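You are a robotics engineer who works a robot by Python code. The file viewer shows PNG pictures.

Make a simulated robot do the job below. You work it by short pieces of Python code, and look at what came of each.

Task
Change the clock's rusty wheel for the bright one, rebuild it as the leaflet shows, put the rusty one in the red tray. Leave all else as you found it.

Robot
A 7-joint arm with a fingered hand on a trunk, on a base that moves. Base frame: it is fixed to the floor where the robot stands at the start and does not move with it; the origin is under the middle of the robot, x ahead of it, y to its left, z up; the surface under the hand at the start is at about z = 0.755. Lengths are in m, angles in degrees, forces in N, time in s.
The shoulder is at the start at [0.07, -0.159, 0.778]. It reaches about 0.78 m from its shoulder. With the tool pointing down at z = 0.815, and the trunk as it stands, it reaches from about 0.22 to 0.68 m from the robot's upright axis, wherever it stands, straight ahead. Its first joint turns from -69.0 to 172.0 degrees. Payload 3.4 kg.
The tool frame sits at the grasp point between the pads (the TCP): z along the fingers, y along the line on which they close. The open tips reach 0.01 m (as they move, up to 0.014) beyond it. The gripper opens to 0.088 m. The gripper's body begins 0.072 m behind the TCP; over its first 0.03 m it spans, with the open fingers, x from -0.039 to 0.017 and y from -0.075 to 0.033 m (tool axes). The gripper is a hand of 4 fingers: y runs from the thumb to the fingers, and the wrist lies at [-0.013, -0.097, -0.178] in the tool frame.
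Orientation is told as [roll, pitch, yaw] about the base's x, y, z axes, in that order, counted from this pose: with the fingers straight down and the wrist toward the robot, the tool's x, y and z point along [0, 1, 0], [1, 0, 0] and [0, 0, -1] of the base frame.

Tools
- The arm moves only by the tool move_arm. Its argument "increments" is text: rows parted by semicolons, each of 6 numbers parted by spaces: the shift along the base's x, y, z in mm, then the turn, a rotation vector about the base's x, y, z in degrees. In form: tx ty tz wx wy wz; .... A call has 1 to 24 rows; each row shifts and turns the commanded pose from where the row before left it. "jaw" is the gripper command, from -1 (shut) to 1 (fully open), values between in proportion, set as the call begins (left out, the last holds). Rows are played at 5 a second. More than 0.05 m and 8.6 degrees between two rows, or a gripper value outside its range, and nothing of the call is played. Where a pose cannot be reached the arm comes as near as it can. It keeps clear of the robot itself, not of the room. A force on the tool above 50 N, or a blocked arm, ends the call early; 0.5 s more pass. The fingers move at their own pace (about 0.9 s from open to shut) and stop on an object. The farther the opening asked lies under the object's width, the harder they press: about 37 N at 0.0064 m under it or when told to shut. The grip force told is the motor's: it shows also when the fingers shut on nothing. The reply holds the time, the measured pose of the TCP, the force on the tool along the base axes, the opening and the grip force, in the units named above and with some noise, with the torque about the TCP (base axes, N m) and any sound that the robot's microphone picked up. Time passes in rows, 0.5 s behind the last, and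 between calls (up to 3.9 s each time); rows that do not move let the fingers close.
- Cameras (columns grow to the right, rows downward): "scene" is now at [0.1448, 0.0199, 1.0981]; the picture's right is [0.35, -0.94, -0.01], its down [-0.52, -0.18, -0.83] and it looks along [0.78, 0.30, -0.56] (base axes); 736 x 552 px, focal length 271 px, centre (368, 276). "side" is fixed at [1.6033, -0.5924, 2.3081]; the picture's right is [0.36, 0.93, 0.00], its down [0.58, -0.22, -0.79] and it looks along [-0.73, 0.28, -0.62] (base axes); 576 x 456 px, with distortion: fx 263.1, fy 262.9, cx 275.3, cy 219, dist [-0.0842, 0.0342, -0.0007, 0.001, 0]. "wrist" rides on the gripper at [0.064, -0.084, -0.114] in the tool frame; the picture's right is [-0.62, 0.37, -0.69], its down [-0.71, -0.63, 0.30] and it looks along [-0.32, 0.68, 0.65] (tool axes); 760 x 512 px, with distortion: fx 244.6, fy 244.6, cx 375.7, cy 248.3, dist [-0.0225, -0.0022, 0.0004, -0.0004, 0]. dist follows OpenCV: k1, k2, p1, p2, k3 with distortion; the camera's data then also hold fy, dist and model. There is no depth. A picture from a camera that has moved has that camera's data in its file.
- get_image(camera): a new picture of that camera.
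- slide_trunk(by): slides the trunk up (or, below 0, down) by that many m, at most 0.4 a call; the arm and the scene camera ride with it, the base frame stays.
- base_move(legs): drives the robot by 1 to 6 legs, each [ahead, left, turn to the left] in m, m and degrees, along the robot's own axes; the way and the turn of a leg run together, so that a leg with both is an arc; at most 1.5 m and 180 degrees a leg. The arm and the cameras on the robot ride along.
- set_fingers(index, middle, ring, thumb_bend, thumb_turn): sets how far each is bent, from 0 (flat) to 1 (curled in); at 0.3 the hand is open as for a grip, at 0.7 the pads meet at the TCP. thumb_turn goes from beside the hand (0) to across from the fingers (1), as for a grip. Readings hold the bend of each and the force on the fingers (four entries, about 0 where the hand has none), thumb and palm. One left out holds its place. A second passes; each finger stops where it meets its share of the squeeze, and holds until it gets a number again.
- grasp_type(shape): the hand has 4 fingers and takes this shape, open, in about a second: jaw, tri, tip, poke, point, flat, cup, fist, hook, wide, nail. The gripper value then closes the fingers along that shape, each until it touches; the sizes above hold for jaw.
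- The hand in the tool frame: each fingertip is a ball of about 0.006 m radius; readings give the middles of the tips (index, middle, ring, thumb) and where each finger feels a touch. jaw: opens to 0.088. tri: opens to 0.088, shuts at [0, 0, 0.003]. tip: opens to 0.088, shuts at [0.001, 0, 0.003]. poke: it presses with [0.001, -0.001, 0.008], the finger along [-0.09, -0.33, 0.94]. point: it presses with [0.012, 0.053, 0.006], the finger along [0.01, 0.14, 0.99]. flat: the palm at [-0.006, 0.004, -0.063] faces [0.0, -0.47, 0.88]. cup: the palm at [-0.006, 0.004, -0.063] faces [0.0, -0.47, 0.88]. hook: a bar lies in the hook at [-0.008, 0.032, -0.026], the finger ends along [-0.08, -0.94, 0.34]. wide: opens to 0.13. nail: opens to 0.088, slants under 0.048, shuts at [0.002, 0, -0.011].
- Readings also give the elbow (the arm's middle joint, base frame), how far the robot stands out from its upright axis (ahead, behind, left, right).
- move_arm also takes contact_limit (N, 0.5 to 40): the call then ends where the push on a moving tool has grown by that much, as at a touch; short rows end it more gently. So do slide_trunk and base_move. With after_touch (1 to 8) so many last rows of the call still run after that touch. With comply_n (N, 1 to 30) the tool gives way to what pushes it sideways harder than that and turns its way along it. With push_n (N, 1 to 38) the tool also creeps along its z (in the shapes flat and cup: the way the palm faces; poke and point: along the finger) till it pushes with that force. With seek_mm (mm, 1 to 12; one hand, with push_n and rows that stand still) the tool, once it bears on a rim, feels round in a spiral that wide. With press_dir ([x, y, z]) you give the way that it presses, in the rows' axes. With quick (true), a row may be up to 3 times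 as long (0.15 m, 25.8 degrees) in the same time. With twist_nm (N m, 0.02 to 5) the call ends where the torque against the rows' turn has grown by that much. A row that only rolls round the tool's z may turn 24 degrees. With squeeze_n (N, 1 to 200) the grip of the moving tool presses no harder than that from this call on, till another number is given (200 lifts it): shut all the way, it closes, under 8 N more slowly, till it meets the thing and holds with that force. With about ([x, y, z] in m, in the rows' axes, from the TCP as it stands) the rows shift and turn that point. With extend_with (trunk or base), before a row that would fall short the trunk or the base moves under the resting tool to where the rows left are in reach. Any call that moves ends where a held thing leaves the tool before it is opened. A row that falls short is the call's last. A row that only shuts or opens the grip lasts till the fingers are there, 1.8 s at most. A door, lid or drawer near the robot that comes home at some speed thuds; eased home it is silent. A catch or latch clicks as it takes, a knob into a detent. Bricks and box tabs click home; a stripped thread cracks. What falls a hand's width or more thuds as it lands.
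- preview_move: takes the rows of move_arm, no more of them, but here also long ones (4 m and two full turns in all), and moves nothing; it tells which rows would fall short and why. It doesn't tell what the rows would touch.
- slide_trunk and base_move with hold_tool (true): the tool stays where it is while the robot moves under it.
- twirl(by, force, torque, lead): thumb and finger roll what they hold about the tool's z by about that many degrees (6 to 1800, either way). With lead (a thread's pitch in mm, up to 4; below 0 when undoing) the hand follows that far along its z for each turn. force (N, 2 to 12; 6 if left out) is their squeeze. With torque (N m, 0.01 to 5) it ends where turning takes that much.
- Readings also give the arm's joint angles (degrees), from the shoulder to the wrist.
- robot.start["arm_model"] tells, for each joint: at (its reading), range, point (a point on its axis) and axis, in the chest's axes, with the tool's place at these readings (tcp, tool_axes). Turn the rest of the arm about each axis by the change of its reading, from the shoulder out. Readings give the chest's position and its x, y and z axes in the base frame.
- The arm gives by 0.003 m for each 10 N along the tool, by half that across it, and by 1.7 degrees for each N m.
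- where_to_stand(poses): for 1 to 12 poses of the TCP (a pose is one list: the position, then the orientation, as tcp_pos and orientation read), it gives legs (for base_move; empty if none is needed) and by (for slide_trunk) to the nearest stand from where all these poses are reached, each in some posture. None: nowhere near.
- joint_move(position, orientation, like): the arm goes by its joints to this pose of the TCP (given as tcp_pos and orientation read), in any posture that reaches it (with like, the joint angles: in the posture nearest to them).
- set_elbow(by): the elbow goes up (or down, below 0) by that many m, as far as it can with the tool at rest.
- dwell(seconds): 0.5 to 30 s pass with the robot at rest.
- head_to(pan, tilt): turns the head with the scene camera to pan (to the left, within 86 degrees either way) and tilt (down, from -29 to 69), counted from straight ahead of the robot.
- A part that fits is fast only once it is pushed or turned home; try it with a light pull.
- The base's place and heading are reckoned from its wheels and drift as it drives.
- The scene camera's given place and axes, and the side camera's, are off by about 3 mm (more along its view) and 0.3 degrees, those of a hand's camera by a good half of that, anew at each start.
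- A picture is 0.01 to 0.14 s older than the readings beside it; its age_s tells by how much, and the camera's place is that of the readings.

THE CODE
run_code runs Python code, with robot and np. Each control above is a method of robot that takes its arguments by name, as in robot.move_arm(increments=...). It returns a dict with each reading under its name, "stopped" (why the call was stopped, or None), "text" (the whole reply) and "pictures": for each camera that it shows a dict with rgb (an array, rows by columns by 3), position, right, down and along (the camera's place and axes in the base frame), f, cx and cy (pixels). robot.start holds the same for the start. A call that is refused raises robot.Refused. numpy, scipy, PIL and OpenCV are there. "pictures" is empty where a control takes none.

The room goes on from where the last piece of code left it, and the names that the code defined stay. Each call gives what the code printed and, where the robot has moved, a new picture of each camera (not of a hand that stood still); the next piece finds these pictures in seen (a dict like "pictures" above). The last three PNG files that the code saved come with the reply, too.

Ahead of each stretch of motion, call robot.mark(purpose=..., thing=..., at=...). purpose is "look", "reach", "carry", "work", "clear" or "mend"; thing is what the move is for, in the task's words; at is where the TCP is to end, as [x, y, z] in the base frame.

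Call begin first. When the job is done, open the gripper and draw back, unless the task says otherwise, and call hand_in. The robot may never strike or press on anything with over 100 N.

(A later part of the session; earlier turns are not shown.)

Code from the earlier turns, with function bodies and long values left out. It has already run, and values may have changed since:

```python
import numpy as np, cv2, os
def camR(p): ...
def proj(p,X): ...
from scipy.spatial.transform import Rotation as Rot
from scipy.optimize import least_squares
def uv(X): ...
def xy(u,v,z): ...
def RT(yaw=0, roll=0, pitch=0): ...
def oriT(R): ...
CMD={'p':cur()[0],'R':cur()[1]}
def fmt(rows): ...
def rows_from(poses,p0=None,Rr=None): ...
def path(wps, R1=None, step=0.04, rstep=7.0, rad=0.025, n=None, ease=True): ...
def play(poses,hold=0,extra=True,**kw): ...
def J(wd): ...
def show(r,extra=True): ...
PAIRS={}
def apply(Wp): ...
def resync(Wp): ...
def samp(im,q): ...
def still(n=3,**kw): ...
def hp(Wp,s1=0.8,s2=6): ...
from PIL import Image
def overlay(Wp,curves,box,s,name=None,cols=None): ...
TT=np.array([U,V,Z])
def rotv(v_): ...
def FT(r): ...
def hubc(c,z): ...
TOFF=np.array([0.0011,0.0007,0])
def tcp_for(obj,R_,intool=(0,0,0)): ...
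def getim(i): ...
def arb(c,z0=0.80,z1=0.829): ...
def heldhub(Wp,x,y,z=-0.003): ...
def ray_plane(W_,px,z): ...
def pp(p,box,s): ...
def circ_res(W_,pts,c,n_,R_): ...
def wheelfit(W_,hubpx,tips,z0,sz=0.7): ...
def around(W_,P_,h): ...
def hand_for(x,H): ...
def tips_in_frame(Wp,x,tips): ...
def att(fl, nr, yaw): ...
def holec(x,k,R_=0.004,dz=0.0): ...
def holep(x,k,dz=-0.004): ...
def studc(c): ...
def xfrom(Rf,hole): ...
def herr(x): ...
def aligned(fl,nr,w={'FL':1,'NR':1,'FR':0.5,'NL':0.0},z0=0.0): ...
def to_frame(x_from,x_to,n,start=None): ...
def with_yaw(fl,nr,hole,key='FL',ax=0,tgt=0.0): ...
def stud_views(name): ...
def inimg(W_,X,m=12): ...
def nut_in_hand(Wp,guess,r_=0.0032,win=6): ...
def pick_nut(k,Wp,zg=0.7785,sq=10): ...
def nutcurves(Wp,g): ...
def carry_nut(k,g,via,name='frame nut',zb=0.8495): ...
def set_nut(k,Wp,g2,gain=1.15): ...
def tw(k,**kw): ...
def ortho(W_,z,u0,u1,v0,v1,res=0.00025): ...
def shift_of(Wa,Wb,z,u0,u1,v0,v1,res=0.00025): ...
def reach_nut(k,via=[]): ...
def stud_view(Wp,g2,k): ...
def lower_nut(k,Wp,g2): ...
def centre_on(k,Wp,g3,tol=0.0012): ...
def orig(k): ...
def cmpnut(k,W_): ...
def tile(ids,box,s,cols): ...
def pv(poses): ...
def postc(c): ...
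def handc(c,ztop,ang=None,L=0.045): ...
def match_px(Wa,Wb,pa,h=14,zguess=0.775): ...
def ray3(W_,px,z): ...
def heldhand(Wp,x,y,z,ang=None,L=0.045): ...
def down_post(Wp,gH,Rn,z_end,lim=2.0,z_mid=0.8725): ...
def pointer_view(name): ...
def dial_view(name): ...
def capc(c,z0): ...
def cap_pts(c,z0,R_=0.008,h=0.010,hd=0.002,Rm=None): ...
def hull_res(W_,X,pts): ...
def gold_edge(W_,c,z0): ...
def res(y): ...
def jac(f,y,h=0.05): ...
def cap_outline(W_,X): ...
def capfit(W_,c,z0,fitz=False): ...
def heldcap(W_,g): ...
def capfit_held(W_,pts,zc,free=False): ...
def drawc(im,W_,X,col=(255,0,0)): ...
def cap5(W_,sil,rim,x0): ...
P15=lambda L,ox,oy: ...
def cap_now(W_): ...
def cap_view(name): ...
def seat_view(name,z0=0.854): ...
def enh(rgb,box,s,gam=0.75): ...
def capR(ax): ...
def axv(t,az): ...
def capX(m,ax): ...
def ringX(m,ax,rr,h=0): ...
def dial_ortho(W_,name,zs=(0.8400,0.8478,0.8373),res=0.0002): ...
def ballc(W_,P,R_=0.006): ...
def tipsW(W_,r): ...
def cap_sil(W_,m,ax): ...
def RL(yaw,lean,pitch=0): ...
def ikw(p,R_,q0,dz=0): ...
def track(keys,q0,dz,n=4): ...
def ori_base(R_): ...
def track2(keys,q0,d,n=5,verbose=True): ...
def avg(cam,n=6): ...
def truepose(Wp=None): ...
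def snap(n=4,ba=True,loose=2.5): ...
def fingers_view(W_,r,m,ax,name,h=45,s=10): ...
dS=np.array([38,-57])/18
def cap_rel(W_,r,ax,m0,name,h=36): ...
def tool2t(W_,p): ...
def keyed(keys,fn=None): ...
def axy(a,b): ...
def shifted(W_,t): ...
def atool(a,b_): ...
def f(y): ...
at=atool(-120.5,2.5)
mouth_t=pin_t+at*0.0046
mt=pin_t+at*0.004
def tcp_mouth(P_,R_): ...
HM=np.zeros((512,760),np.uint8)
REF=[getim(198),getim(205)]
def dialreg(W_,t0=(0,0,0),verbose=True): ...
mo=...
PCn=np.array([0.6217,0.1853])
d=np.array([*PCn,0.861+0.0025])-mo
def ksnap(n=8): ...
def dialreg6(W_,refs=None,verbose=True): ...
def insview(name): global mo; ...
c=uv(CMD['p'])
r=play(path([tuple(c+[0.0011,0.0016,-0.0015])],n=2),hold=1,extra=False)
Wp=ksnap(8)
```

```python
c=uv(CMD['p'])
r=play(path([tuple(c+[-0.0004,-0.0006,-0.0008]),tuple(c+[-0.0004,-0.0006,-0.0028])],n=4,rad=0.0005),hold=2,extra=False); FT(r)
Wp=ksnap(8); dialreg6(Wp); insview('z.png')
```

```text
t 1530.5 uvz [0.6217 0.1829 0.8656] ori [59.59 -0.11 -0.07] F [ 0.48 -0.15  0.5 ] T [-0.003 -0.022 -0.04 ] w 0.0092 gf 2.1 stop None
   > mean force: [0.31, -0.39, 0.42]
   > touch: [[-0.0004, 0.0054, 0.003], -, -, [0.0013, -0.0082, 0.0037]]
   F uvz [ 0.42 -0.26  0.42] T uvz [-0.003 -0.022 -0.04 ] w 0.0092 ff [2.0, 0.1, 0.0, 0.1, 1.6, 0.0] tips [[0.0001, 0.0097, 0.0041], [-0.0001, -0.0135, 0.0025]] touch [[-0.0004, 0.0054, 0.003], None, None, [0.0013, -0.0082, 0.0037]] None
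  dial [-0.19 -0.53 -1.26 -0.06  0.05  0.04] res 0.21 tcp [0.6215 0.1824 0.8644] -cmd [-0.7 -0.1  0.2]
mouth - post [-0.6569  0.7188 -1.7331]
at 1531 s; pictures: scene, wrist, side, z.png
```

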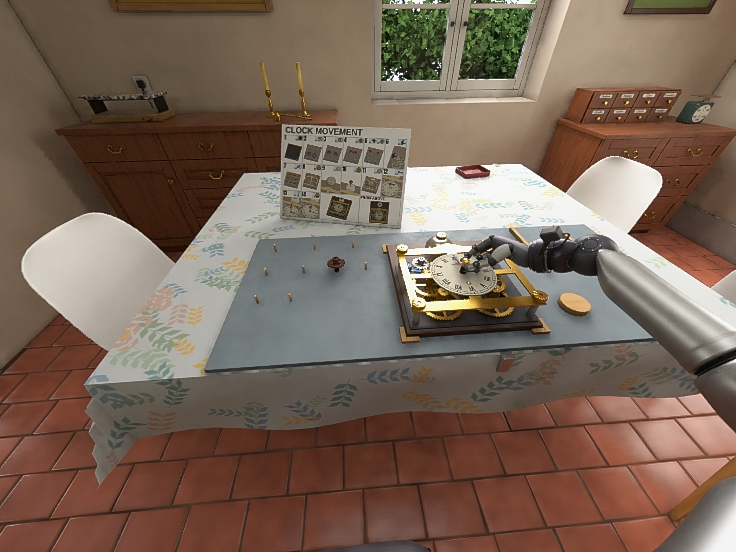

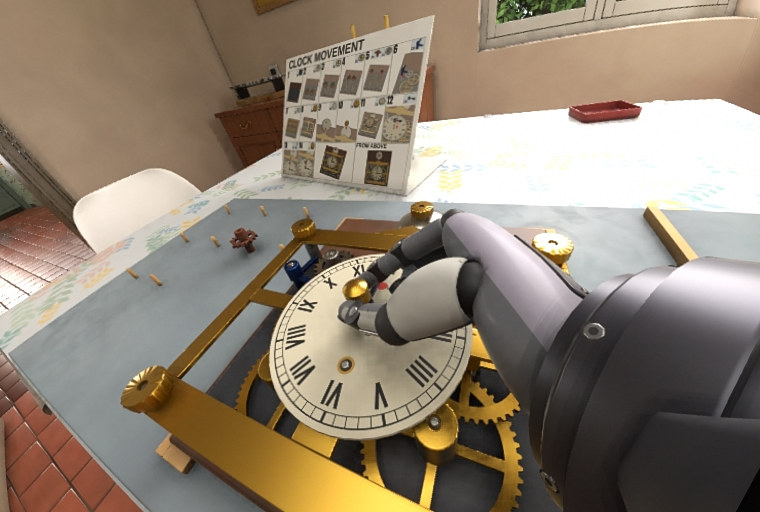

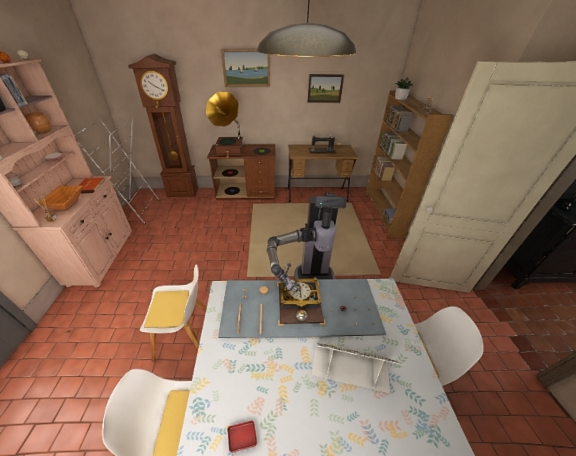

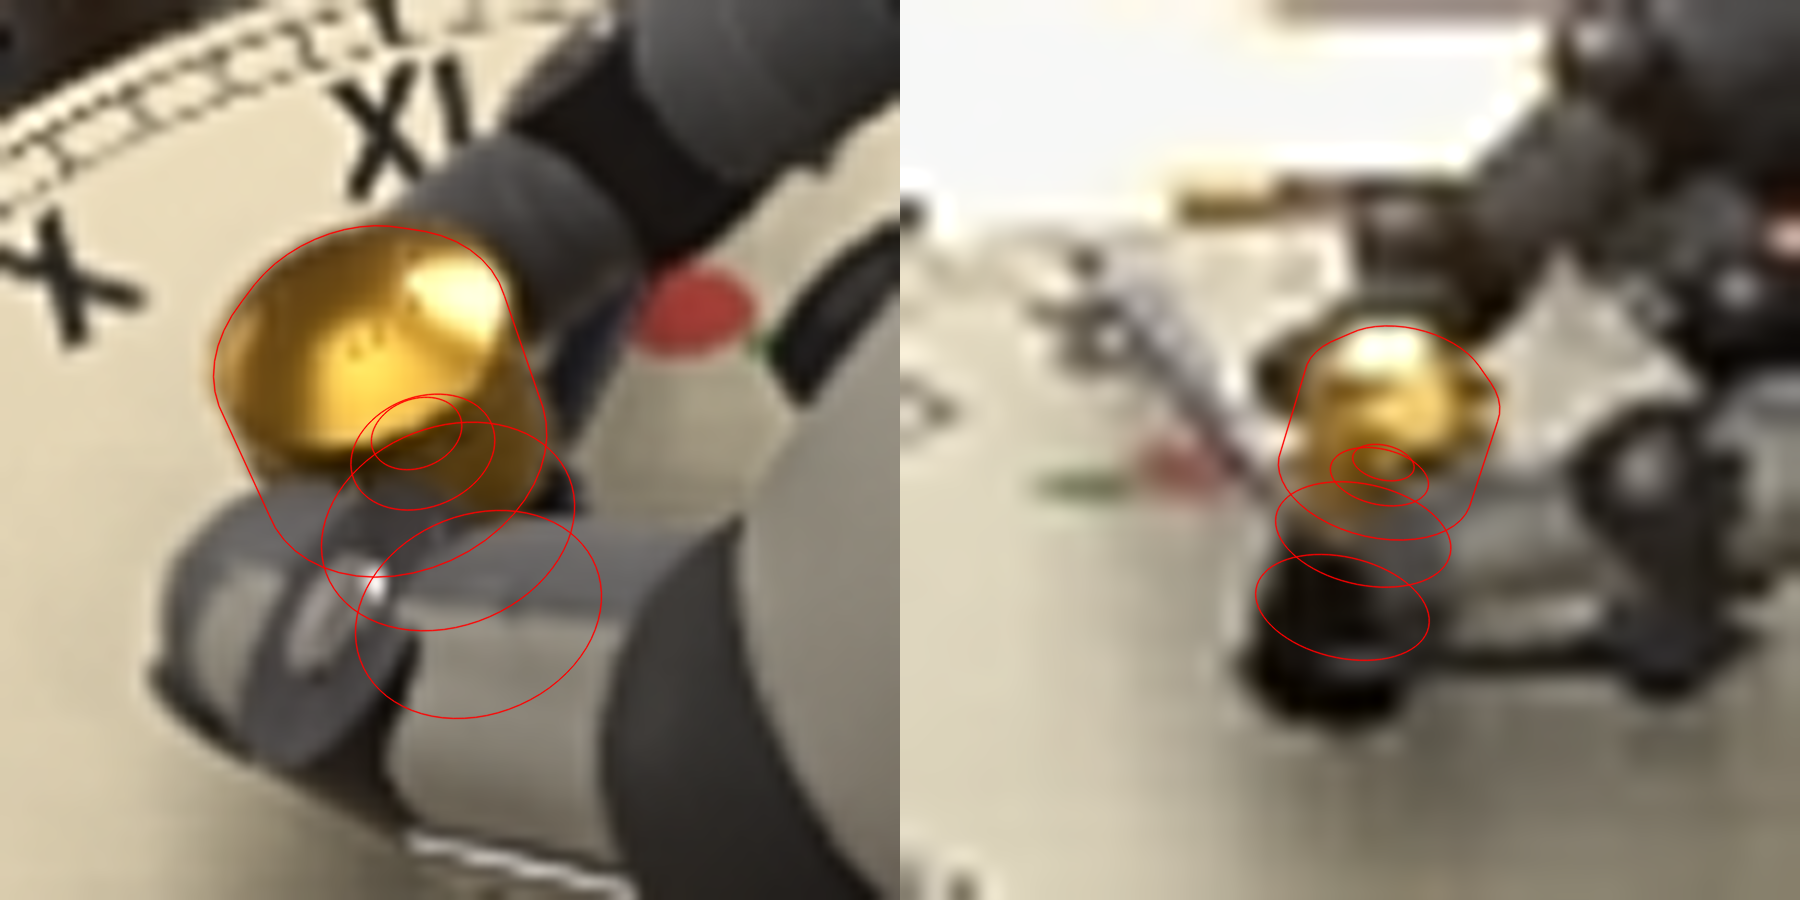

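```python
c=uv(CMD['p'])
r=play(path([tuple(c+[0.0007,-0.0005,-0.0002]),tuple(c+[0.0007,-0.0005,-0.0021])],n=4,rad=0.0005),hold=2,extra=False); FT(r)
Wp=ksnap(8); dialreg6(Wp); insview('z.png')
```

```text
t 1531.8 uvz [0.6227 0.182  0.8632] ori [59.52 -0.03 -0.12] F [ 0.4   0.36 -0.1 ] T [-0.019 -0.007  0.03 ] w 0.0092 gf 2.1 stop None
   > mean force: [0.0, 0.09, 0.36]
   > touch: [[0.0003, 0.0061, 0.0034], -, -, [0.0012, -0.0091, 0.0039]]
   F uvz [-0.03  0.08  0.36] T uvz [-0.019 -0.007  0.03 ] w 0.0092 ff [1.8, 0.0, 0.1, 0.1, 1.8, 0.0] tips [[0.0001, 0.0097, 0.0041], [-0.0001, -0.0135, 0.0025]] touch [[0.0003, 0.0061, 0.0034], None, None, [0.0012, -0.0091, 0.0039]] None
  dial [-0.11  0.18 -1.2   0.    0.01  0.1 ] res 0.22 tcp [0.6226 0.1822 0.862 ] -cmd [-0.3  0.2 -0.1]
mouth - post [ 0.4246  0.5597 -4.1591]
at 1532 s; pictures: scene, wrist, side, z.png
```

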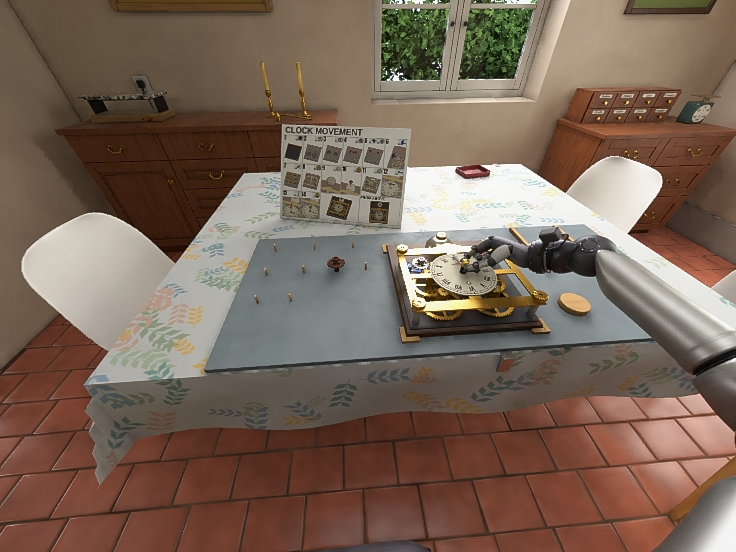

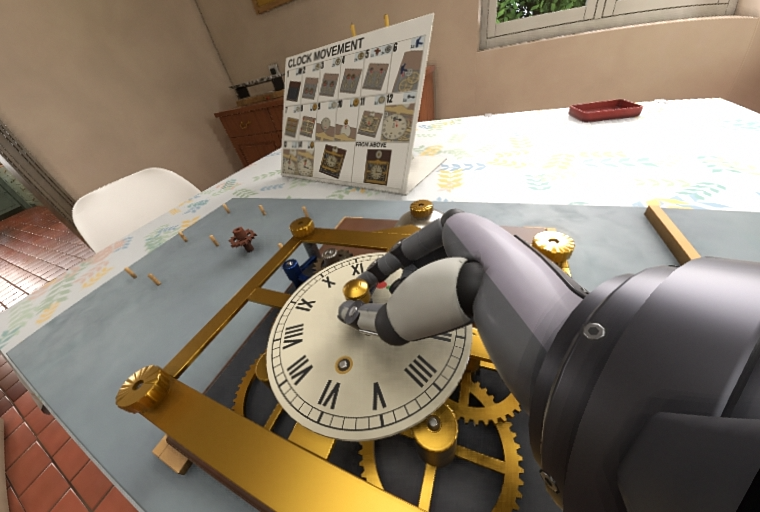

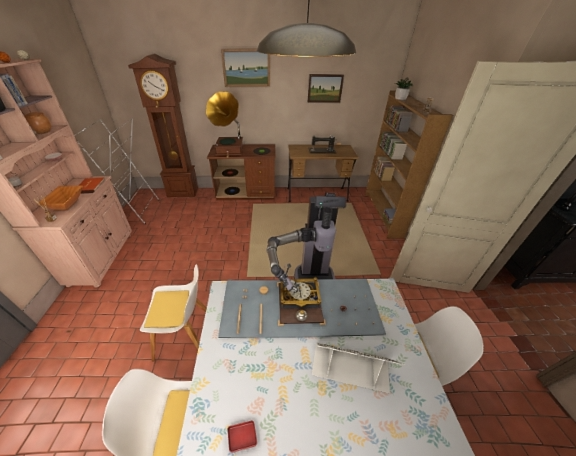

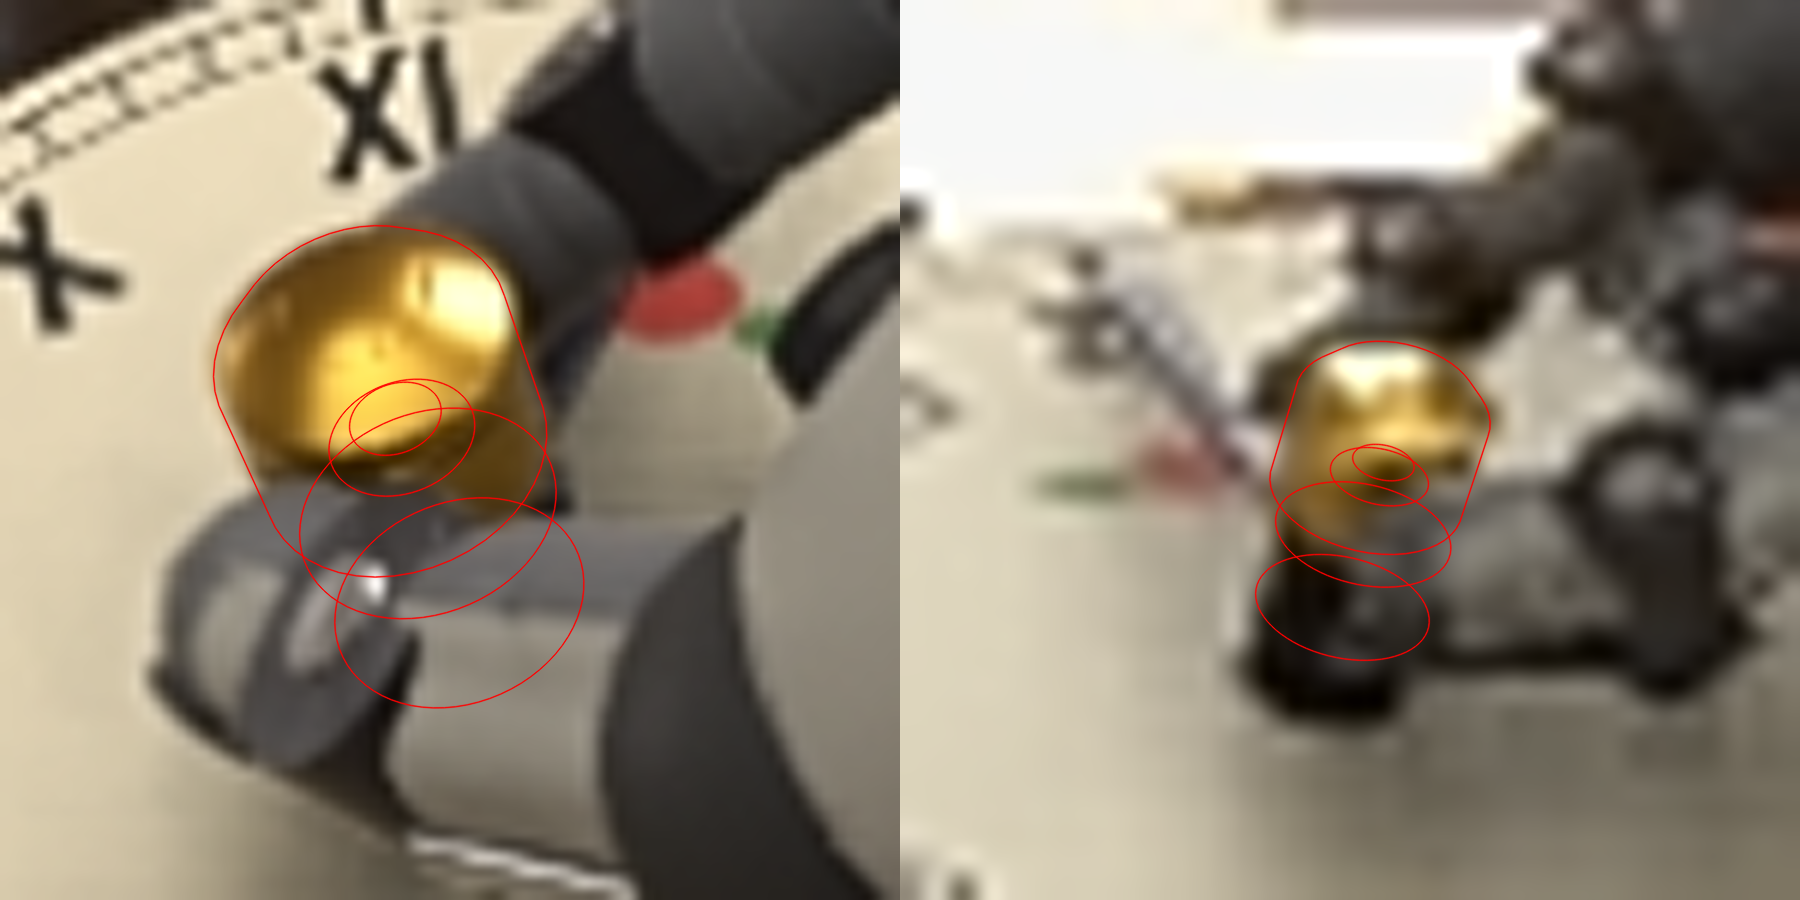

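```python
c=uv(CMD['p'])
r=play(path([tuple(c+[-0.0001,-0.0001,-0.0019])],n=3),hold=1,extra=False,contact_limit=2); FT(r)
robot.mark(purpose='clear',thing='cap on the post',at=[float(x) for x in xy(0.622,0.182,0.895)])
r=still(2,extra=False,jaw=J(0.030),squeeze_n=8); FT(r)
Wp=ksnap(8); dialreg6(Wp); insview('z.png')
```

```text
t 1532.8 uvz [0.6234 0.1813 0.8613] ori [59.47 -0.04 -0.04] F [-0.83 -0.94 -0.2 ] T [ 0.013 -0.006  0.02 ] w 0.0092 gf 2.3 stop None
   > touch: [[-0.0006, 0.0059, 0.0033], -, -, [0.0009, -0.0088, 0.004]]
   F uvz [-0.83 -0.94 -0.2 ] T uvz [ 0.013 -0.006  0.02 ] w 0.0092 ff [1.7, 0.0, 0.0, 0.1, 1.8, 0.0] tips [[0.0001, 0.0097, 0.0041], [-0.0001, -0.0135, 0.0025]] touch [[-0.0006, 0.0059, 0.0033], None, None, [0.0009, -0.0088, 0.004]] None
t 1534.4 uvz [0.623  0.1814 0.8614] ori [59.47 -0.06 -0.05] F [0.09 0.03 0.3 ] T [-0.019 -0.007 -0.02 ] w 0.0319 gf 0.1 stop None
   > mean force: [-0.11, 0.06, 0.03]
   F uvz [-0.12  0.02  0.03] T uvz [-0.019 -0.007 -0.02 ] w 0.0319 ff [0.0, 0.1, 0.0, 0.0, 0.1, 0.0] tips [[0.0005, 0.0201, 0.0034], [-0.0003, -0.0218, 0.0024]] touch None None
  dial [-0.47  0.52 -0.8   0.01 -0.02  0.02] res 0.25 tcp [0.6226 0.1819 0.8606] -cmd [-0.3  0.   0.5]
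mouth - post [ 0.3697  0.267  -5.48  ]
at 1534 s; pictures: scene, wrist, side, z.png
```

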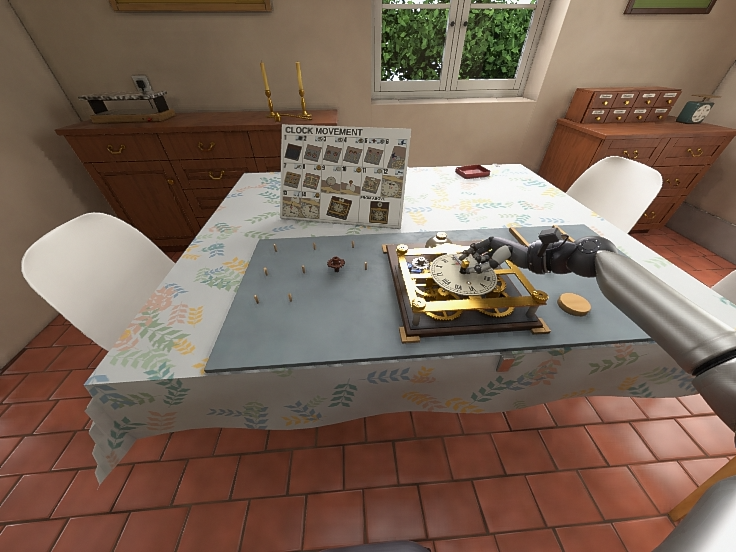

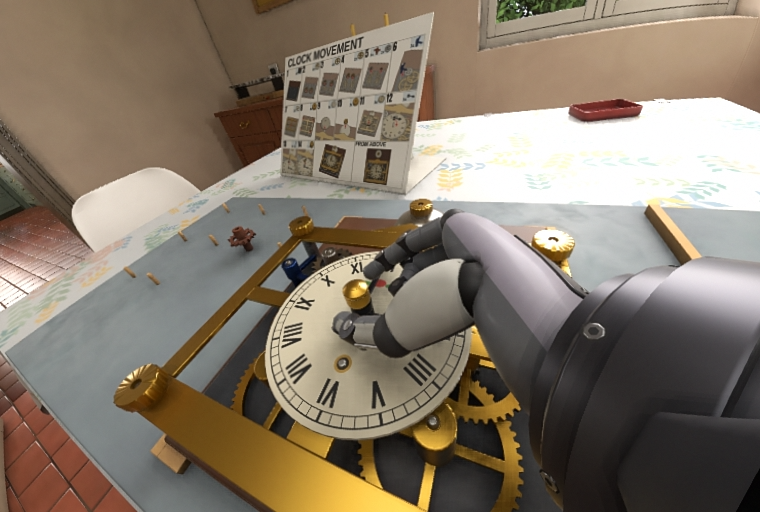

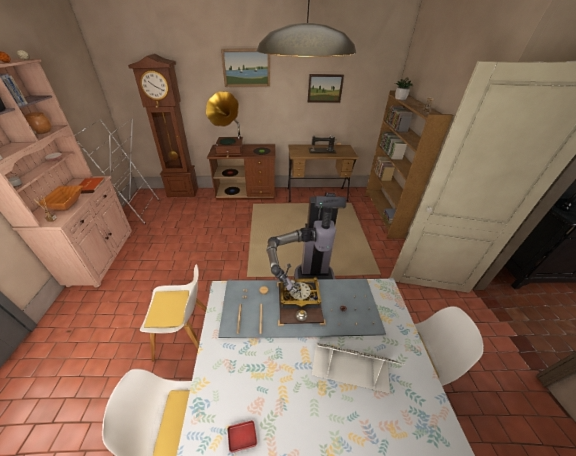

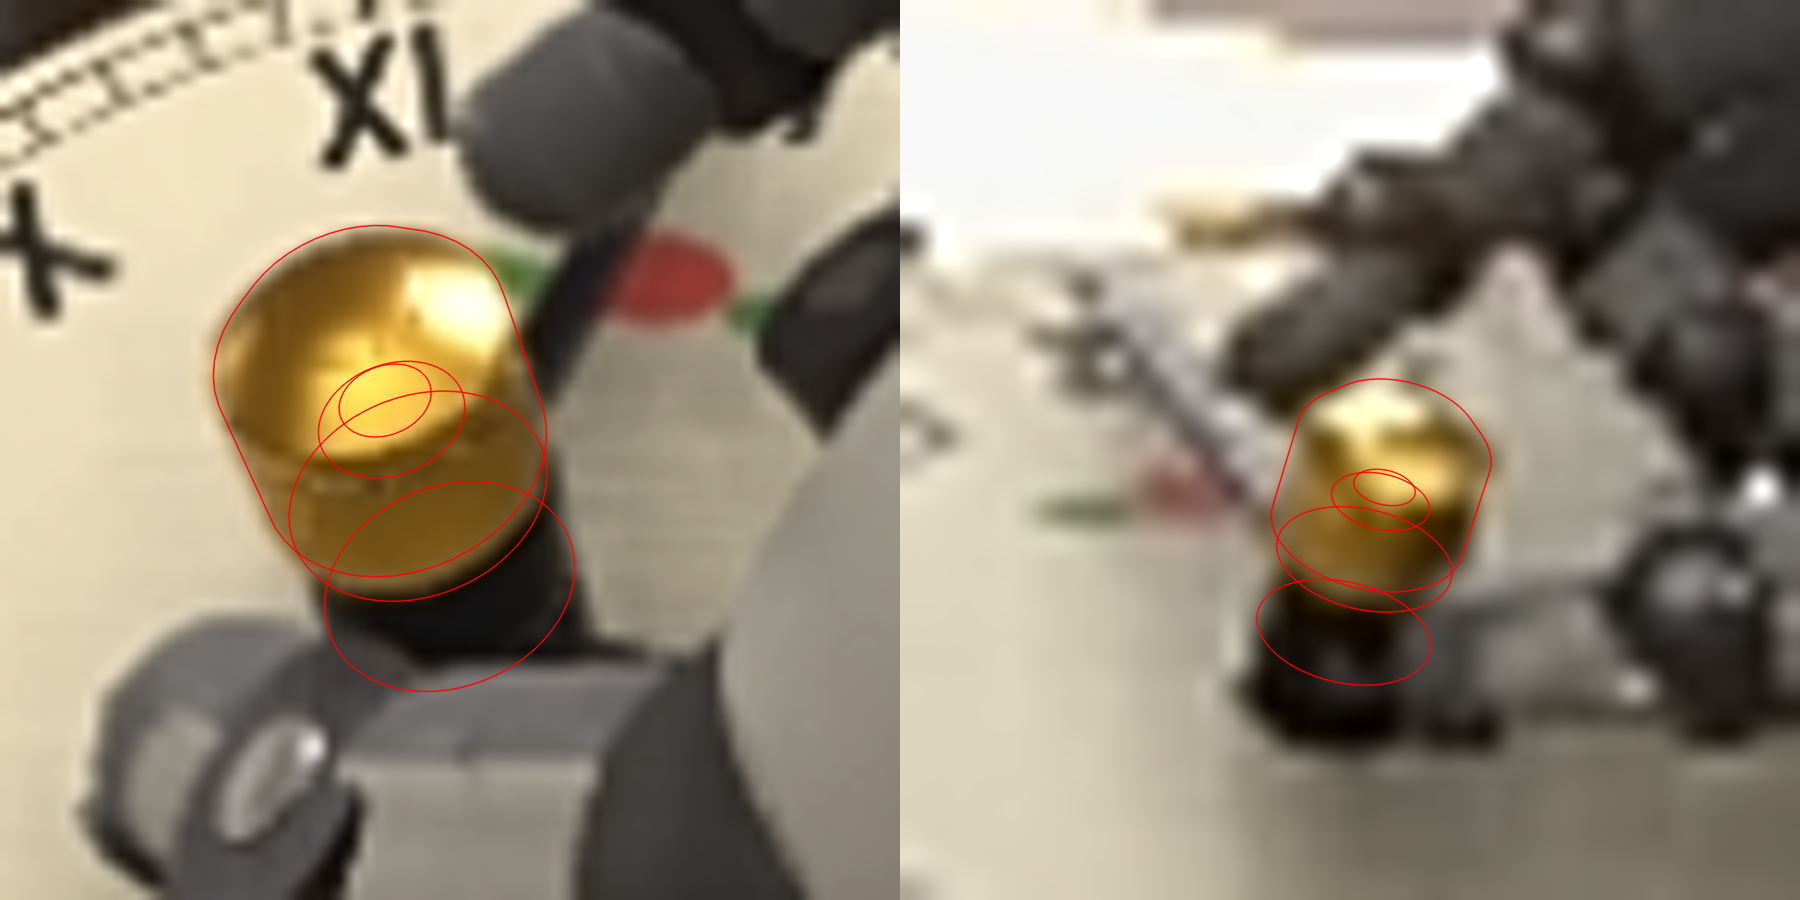

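```python
W_rel=Wp
fd=np.array([-0.09,-0.33,0.94]); fd/=np.linalg.norm(fd); R1=RT(25); w_=R1@fd; axr=np.cross(w_,[0,0,-1.]); RK=Rot.from_rotvec(axr/np.linalg.norm(axr)*np.arccos(-w_[2])).as_matrix()@R1
print(oriT(RK))
PK=np.array([0.001,-0.001,0.008]); tg=tcp_for((*PCn,0.868),RK,PK); print(tg)
resync(Wp); c=uv(CMD['p'])
P=path([tuple(c+[0,0,0.016])],n=3)
sv=(CMD['p'].copy(),CMD['R'].copy()); CMD['p'],CMD['R']=P[-1]
P=P[:2]+path([(tg[0],tg[1],0.905)],RK,n=12); CMD['p'],CMD['R']=sv
t_=robot.preview_move(increments=fmt(rows_from(P+[(xy(*tg),RK)])))['text']; print(t_[:200])
if t_.startswith('every'):
    r=play(P,extra=False)
    robot.mark(purpose='work',thing='cap, pressed home on the post',at=[float(x) for x in xy(*tg)])
    r=robot.grasp_type(shape='poke'); show(r)
    Wp=ksnap(8); dialreg6(Wp)
    T_=tipsW(Wp,r); print(T_)
    overlay(Wp,[cap_outline(Wp,cap_pts(PCn,0.8554,0.0079,0.010,0.004)),ballc(Wp,xy(*T_[0]))]+handc(PCn,0.8533)[::2],(280,230,420,370),7,'z.png');
```

```text
[  5.4691 -19.2628  24.0712]
[0.6208 0.1818 0.8754]
every row is in reach
fingertips at the last pose, as now bent (base frame): [[0.665, -0.035, 0.88], [0.629, -0.049, 0.912], [0.625, -0.063, 0.916], [0.624, -0.038, 0.866]]
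t 1537.7 uvz [0.6202 0.181  0.9066] ori [  5.55 -19.5   24.02] F [-0.9   0.42 -0.4 ] T [ 0.013 -0.006  0.   ] w 0.0319 gf 0.0 stop None
t 1539.3 uvz [0.6203 0.1814 0.9066] ori [  5.55 -19.49  24.02] F [0.41 0.04 1.1 ] T [ 0.002  0.054 -0.05 ] w 0.0 gf 0.0 stop None
   cmd [0.6208 0.1818 0.905 ] tips [[0.0011, 0.0054, 0.0039], [-0.0064, -0.0037, -0.0351], [-0.0209, -0.0064, -0.0416], [0.0094, 0.0029, -0.0331]] ff [0.0, 0.1, 0.0, 0.1, 0.0, 0.1] q [120.8, 71.7, 77.6, 93.3, -72.3, -49.9, -1.9]
  dial [ 0.09 -0.02 -1.72 -0.01 -0.01 -0.03] res 0.18 tcp [0.6204 0.1813 0.9049] -cmd [-0.4 -0.4 -0.1]
[array([0.6257, 0.1865, 0.9035]), array([0.6108, 0.1676, 0.9364]), array([0.6131, 0.1521, 0.9403]), array([0.6102, 0.1847, 0.9381])]
at 1539 s; pictures: scene, wrist, side, z.png
```

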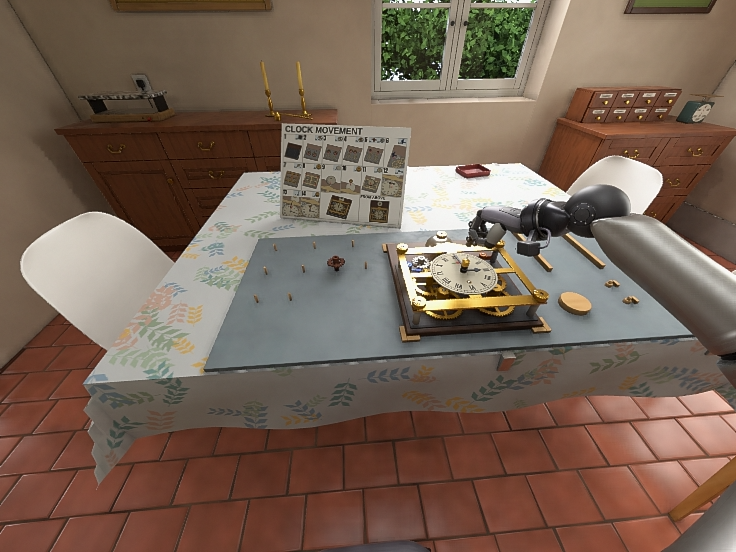

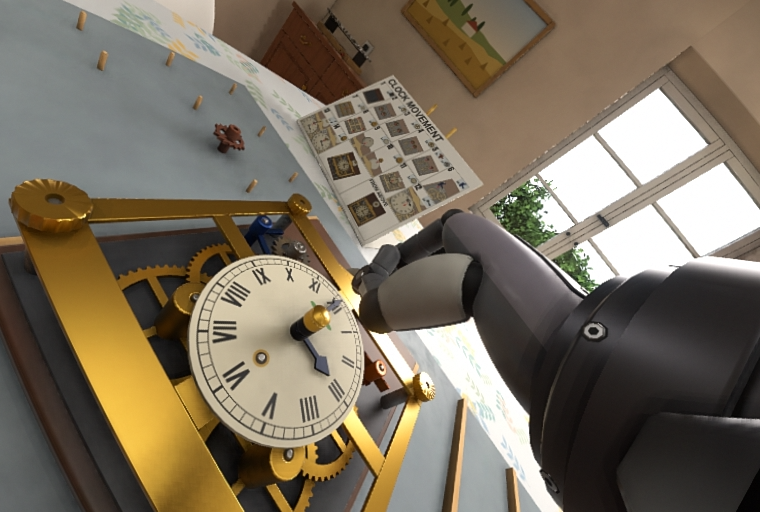

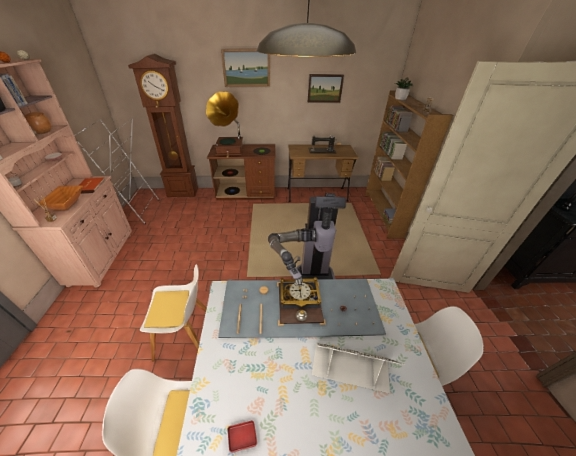

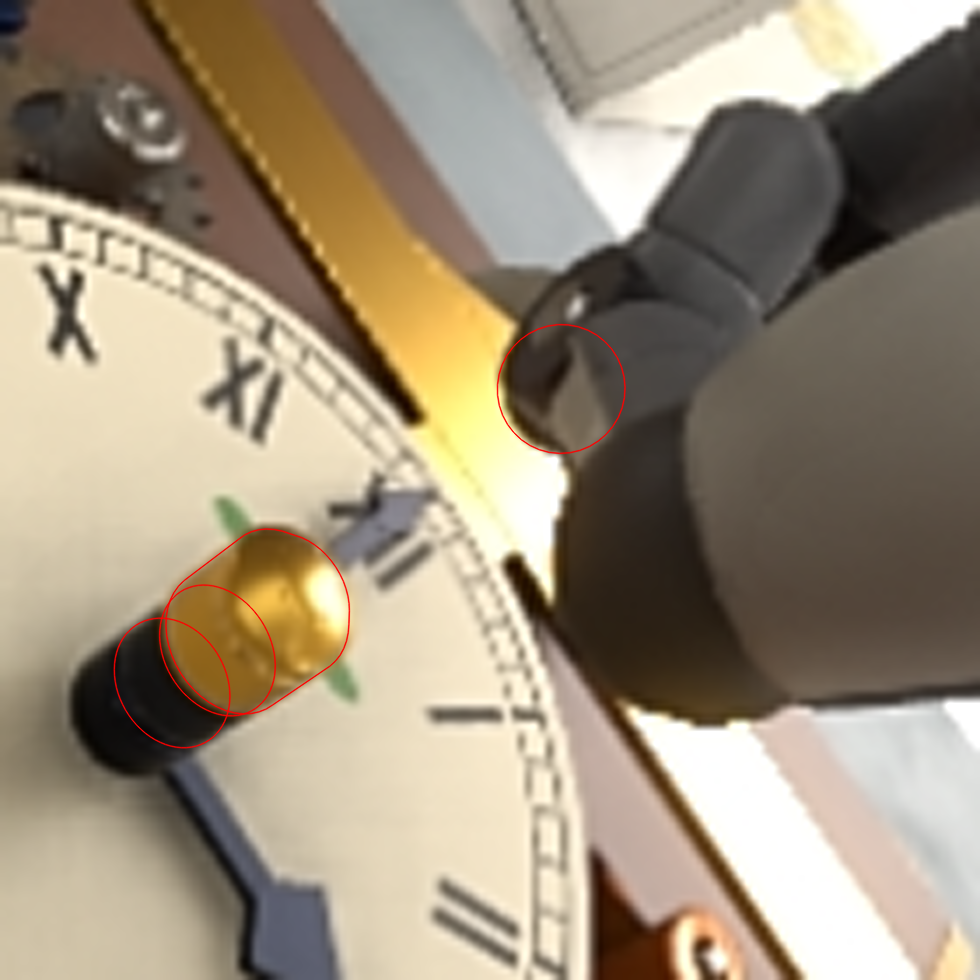

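```python
W_b=Wp
c=uv(CMD['p']); ti=T_[0]; d=np.array([PCn[0]+0.001,PCn[1]+0.0005,0.8690+0.006+0.005])-ti
r=play(path([tuple(c+d)],n=5),hold=1,extra=True)
Wp=ksnap(8); dialreg6(Wp); T_=tipsW(Wp,r); print(T_[0],'spec point',uv(Wp['tcp']+Wp['Rt']@(PK+TOFF)))
def pressview(name,z0=0.8554):
    X=cap_pts(PCn,z0,0.0079,0.010,0.004)
    a=overlay(Wp,[cap_outline(Wp,X),ballc(Wp,xy(*T_[0]))]+handc(PCn,0.8533)[::2],(305,255,395,345),10)
    S=avg('scene',12); d2=dS+[-0.85,0]; q=proj(S,xy(*PCn,0.871))[0]+d2; bs=(int(q[0])-18,int(q[1])-18,int(q[0])+18,int(q[1])+18)
    S2=dict(S); S2['cx']=S['cx']+d2[0]; S2['cy']=S['cy']+d2[1]
    Image.fromarray(np.hstack([a,overlay(S2,[cap_outline(S2,X),ballc(S2,xy(*T_[0]))],bs,25)])).save(name)
pressview('z.png')
```

```text
t 1540.8 uvz [0.6176 0.1809 0.8826] ori [  5.55 -19.48  24.1 ] F [-0.43  0.59  0.6 ] T [-0.003 -0.022  0.   ] w 0.0 gf 0.1 stop None
   cmd [0.6178 0.181  0.8815] tips [[0.0018, 0.0008, 0.0028], [-0.007, -0.0032, -0.0393], [-0.0216, -0.0061, -0.046], [0.0044, -0.0021, -0.0338]] ff [0.0, 0.1, 0.0, 0.0, 0.0, 0.0] q [119.4, 73.7, 75.9, 95.9, -73.3, -46.8, -2.2]
  dial [ 0.36 -1.07 -0.93 -0.03 -0.06 -0.12] res 0.24 tcp [0.6179 0.1798 0.8817] -cmd [ 0.1 -1.3  0.2]
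[0.6187 0.1836 0.8798] spec point [0.6189 0.1833 0.8743]
at 1541 s; pictures: scene, wrist, side, z.png
```

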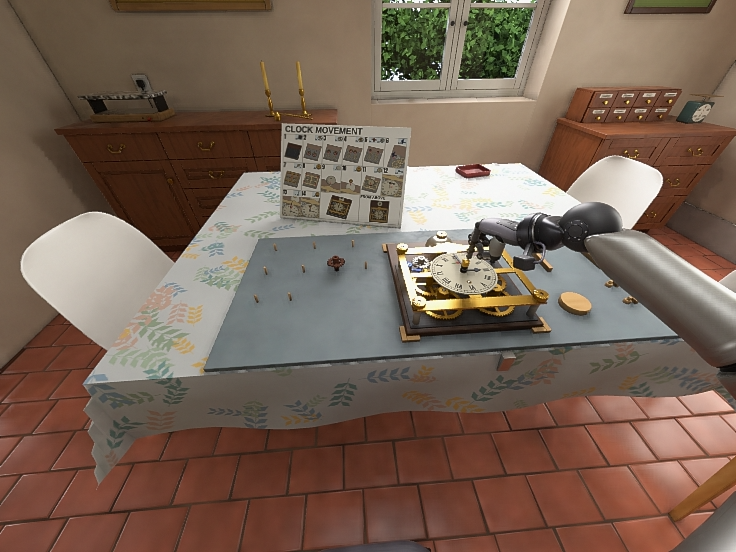

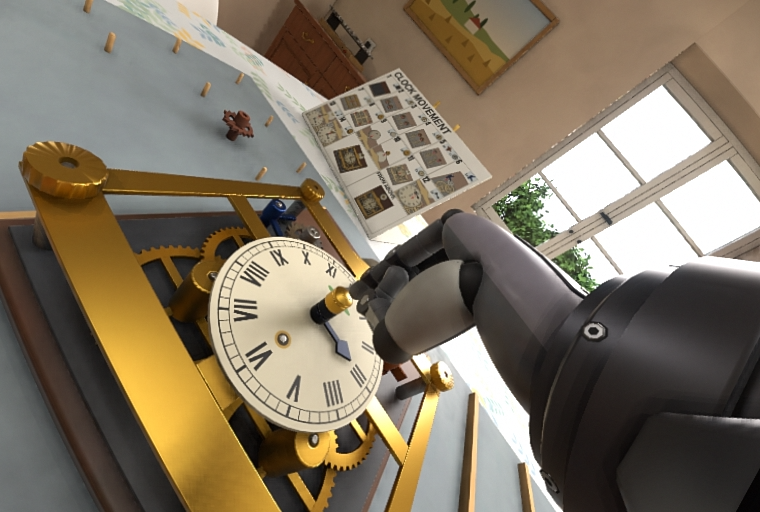

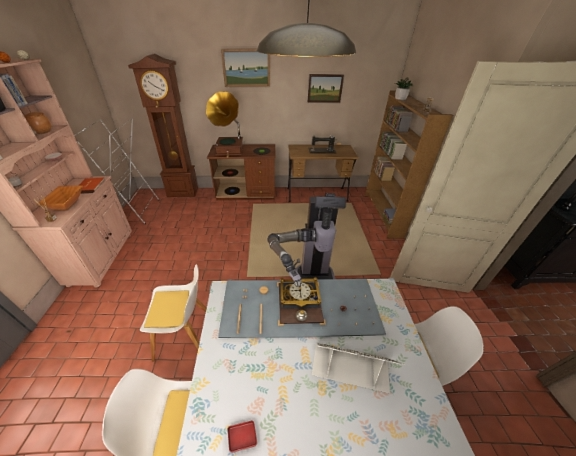

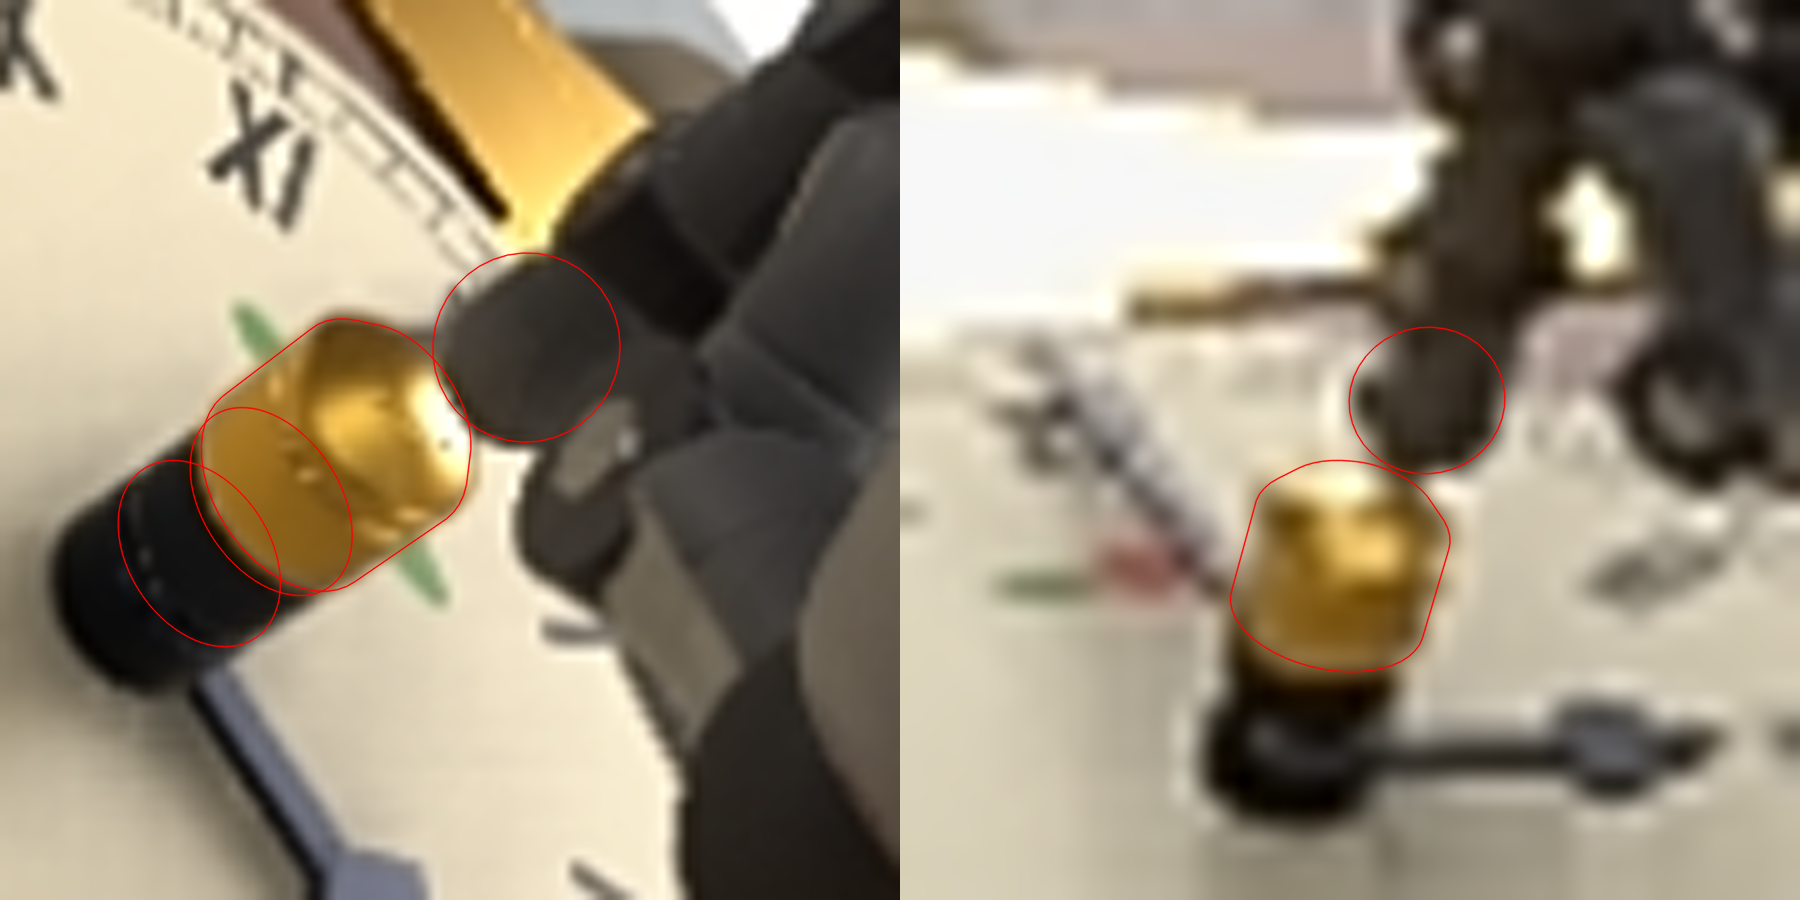

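```python
c=uv(CMD['p'])
r=play(path([tuple(c+[0.003,0.0021,-0.002]),tuple(c+[0.003,0.0021,-0.009])],n=8,rad=0.001,ease=False),hold=1,extra=False,contact_limit=2.5); FT(r)
Wp=ksnap(8); dialreg6(Wp); T_=tipsW(Wp,r); print(T_[0]); pressview('z.png')
```

```text
t 1543.0 uvz [0.6216 0.1842 0.8781] ori [  5.66 -19.6   23.93] F [ 0.29 -0.21  1.  ] T [0.   0.   0.02] w 0.0 gf 0.1 stop stopped in row 9: the force on the tool changed by as much as was asked; the commanded pose now lies on the row's line, as far along as the tool got
   > touch: [[0.0001, -0.0008, 0.0063], -, -, -]
   > stopped in row 9: the force on the tool changed by as much as was asked; the commanded pose now lies on the row's line, as far along as the tool got
   F uvz [ 0.29 -0.21  1.  ] T uvz [0.   0.   0.02] w 0.0 ff [1.4, 0.0, 0.0, 0.0, 0.0, 0.1] tips [[0.0016, 0.0001, 0.0023], [0.0052, -0.0032, -0.0348]] touch [[0.0001, -0.0008, 0.0063], None, None, None] stopped in row 9: the force on the tool changed by as much as was asked; the commanded pose now lies on the row's line, as far along as the tool got
  dial [-0.19 -1.06 -2.02 -0.15 -0.04  0.06] res 0.36 tcp [0.6214 0.1832 0.8761] -cmd [-0.2 -1.1 -2. ]
[0.6216 0.1864 0.8744]
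at 1543 s; pictures: scene, wrist, side, z.png
```

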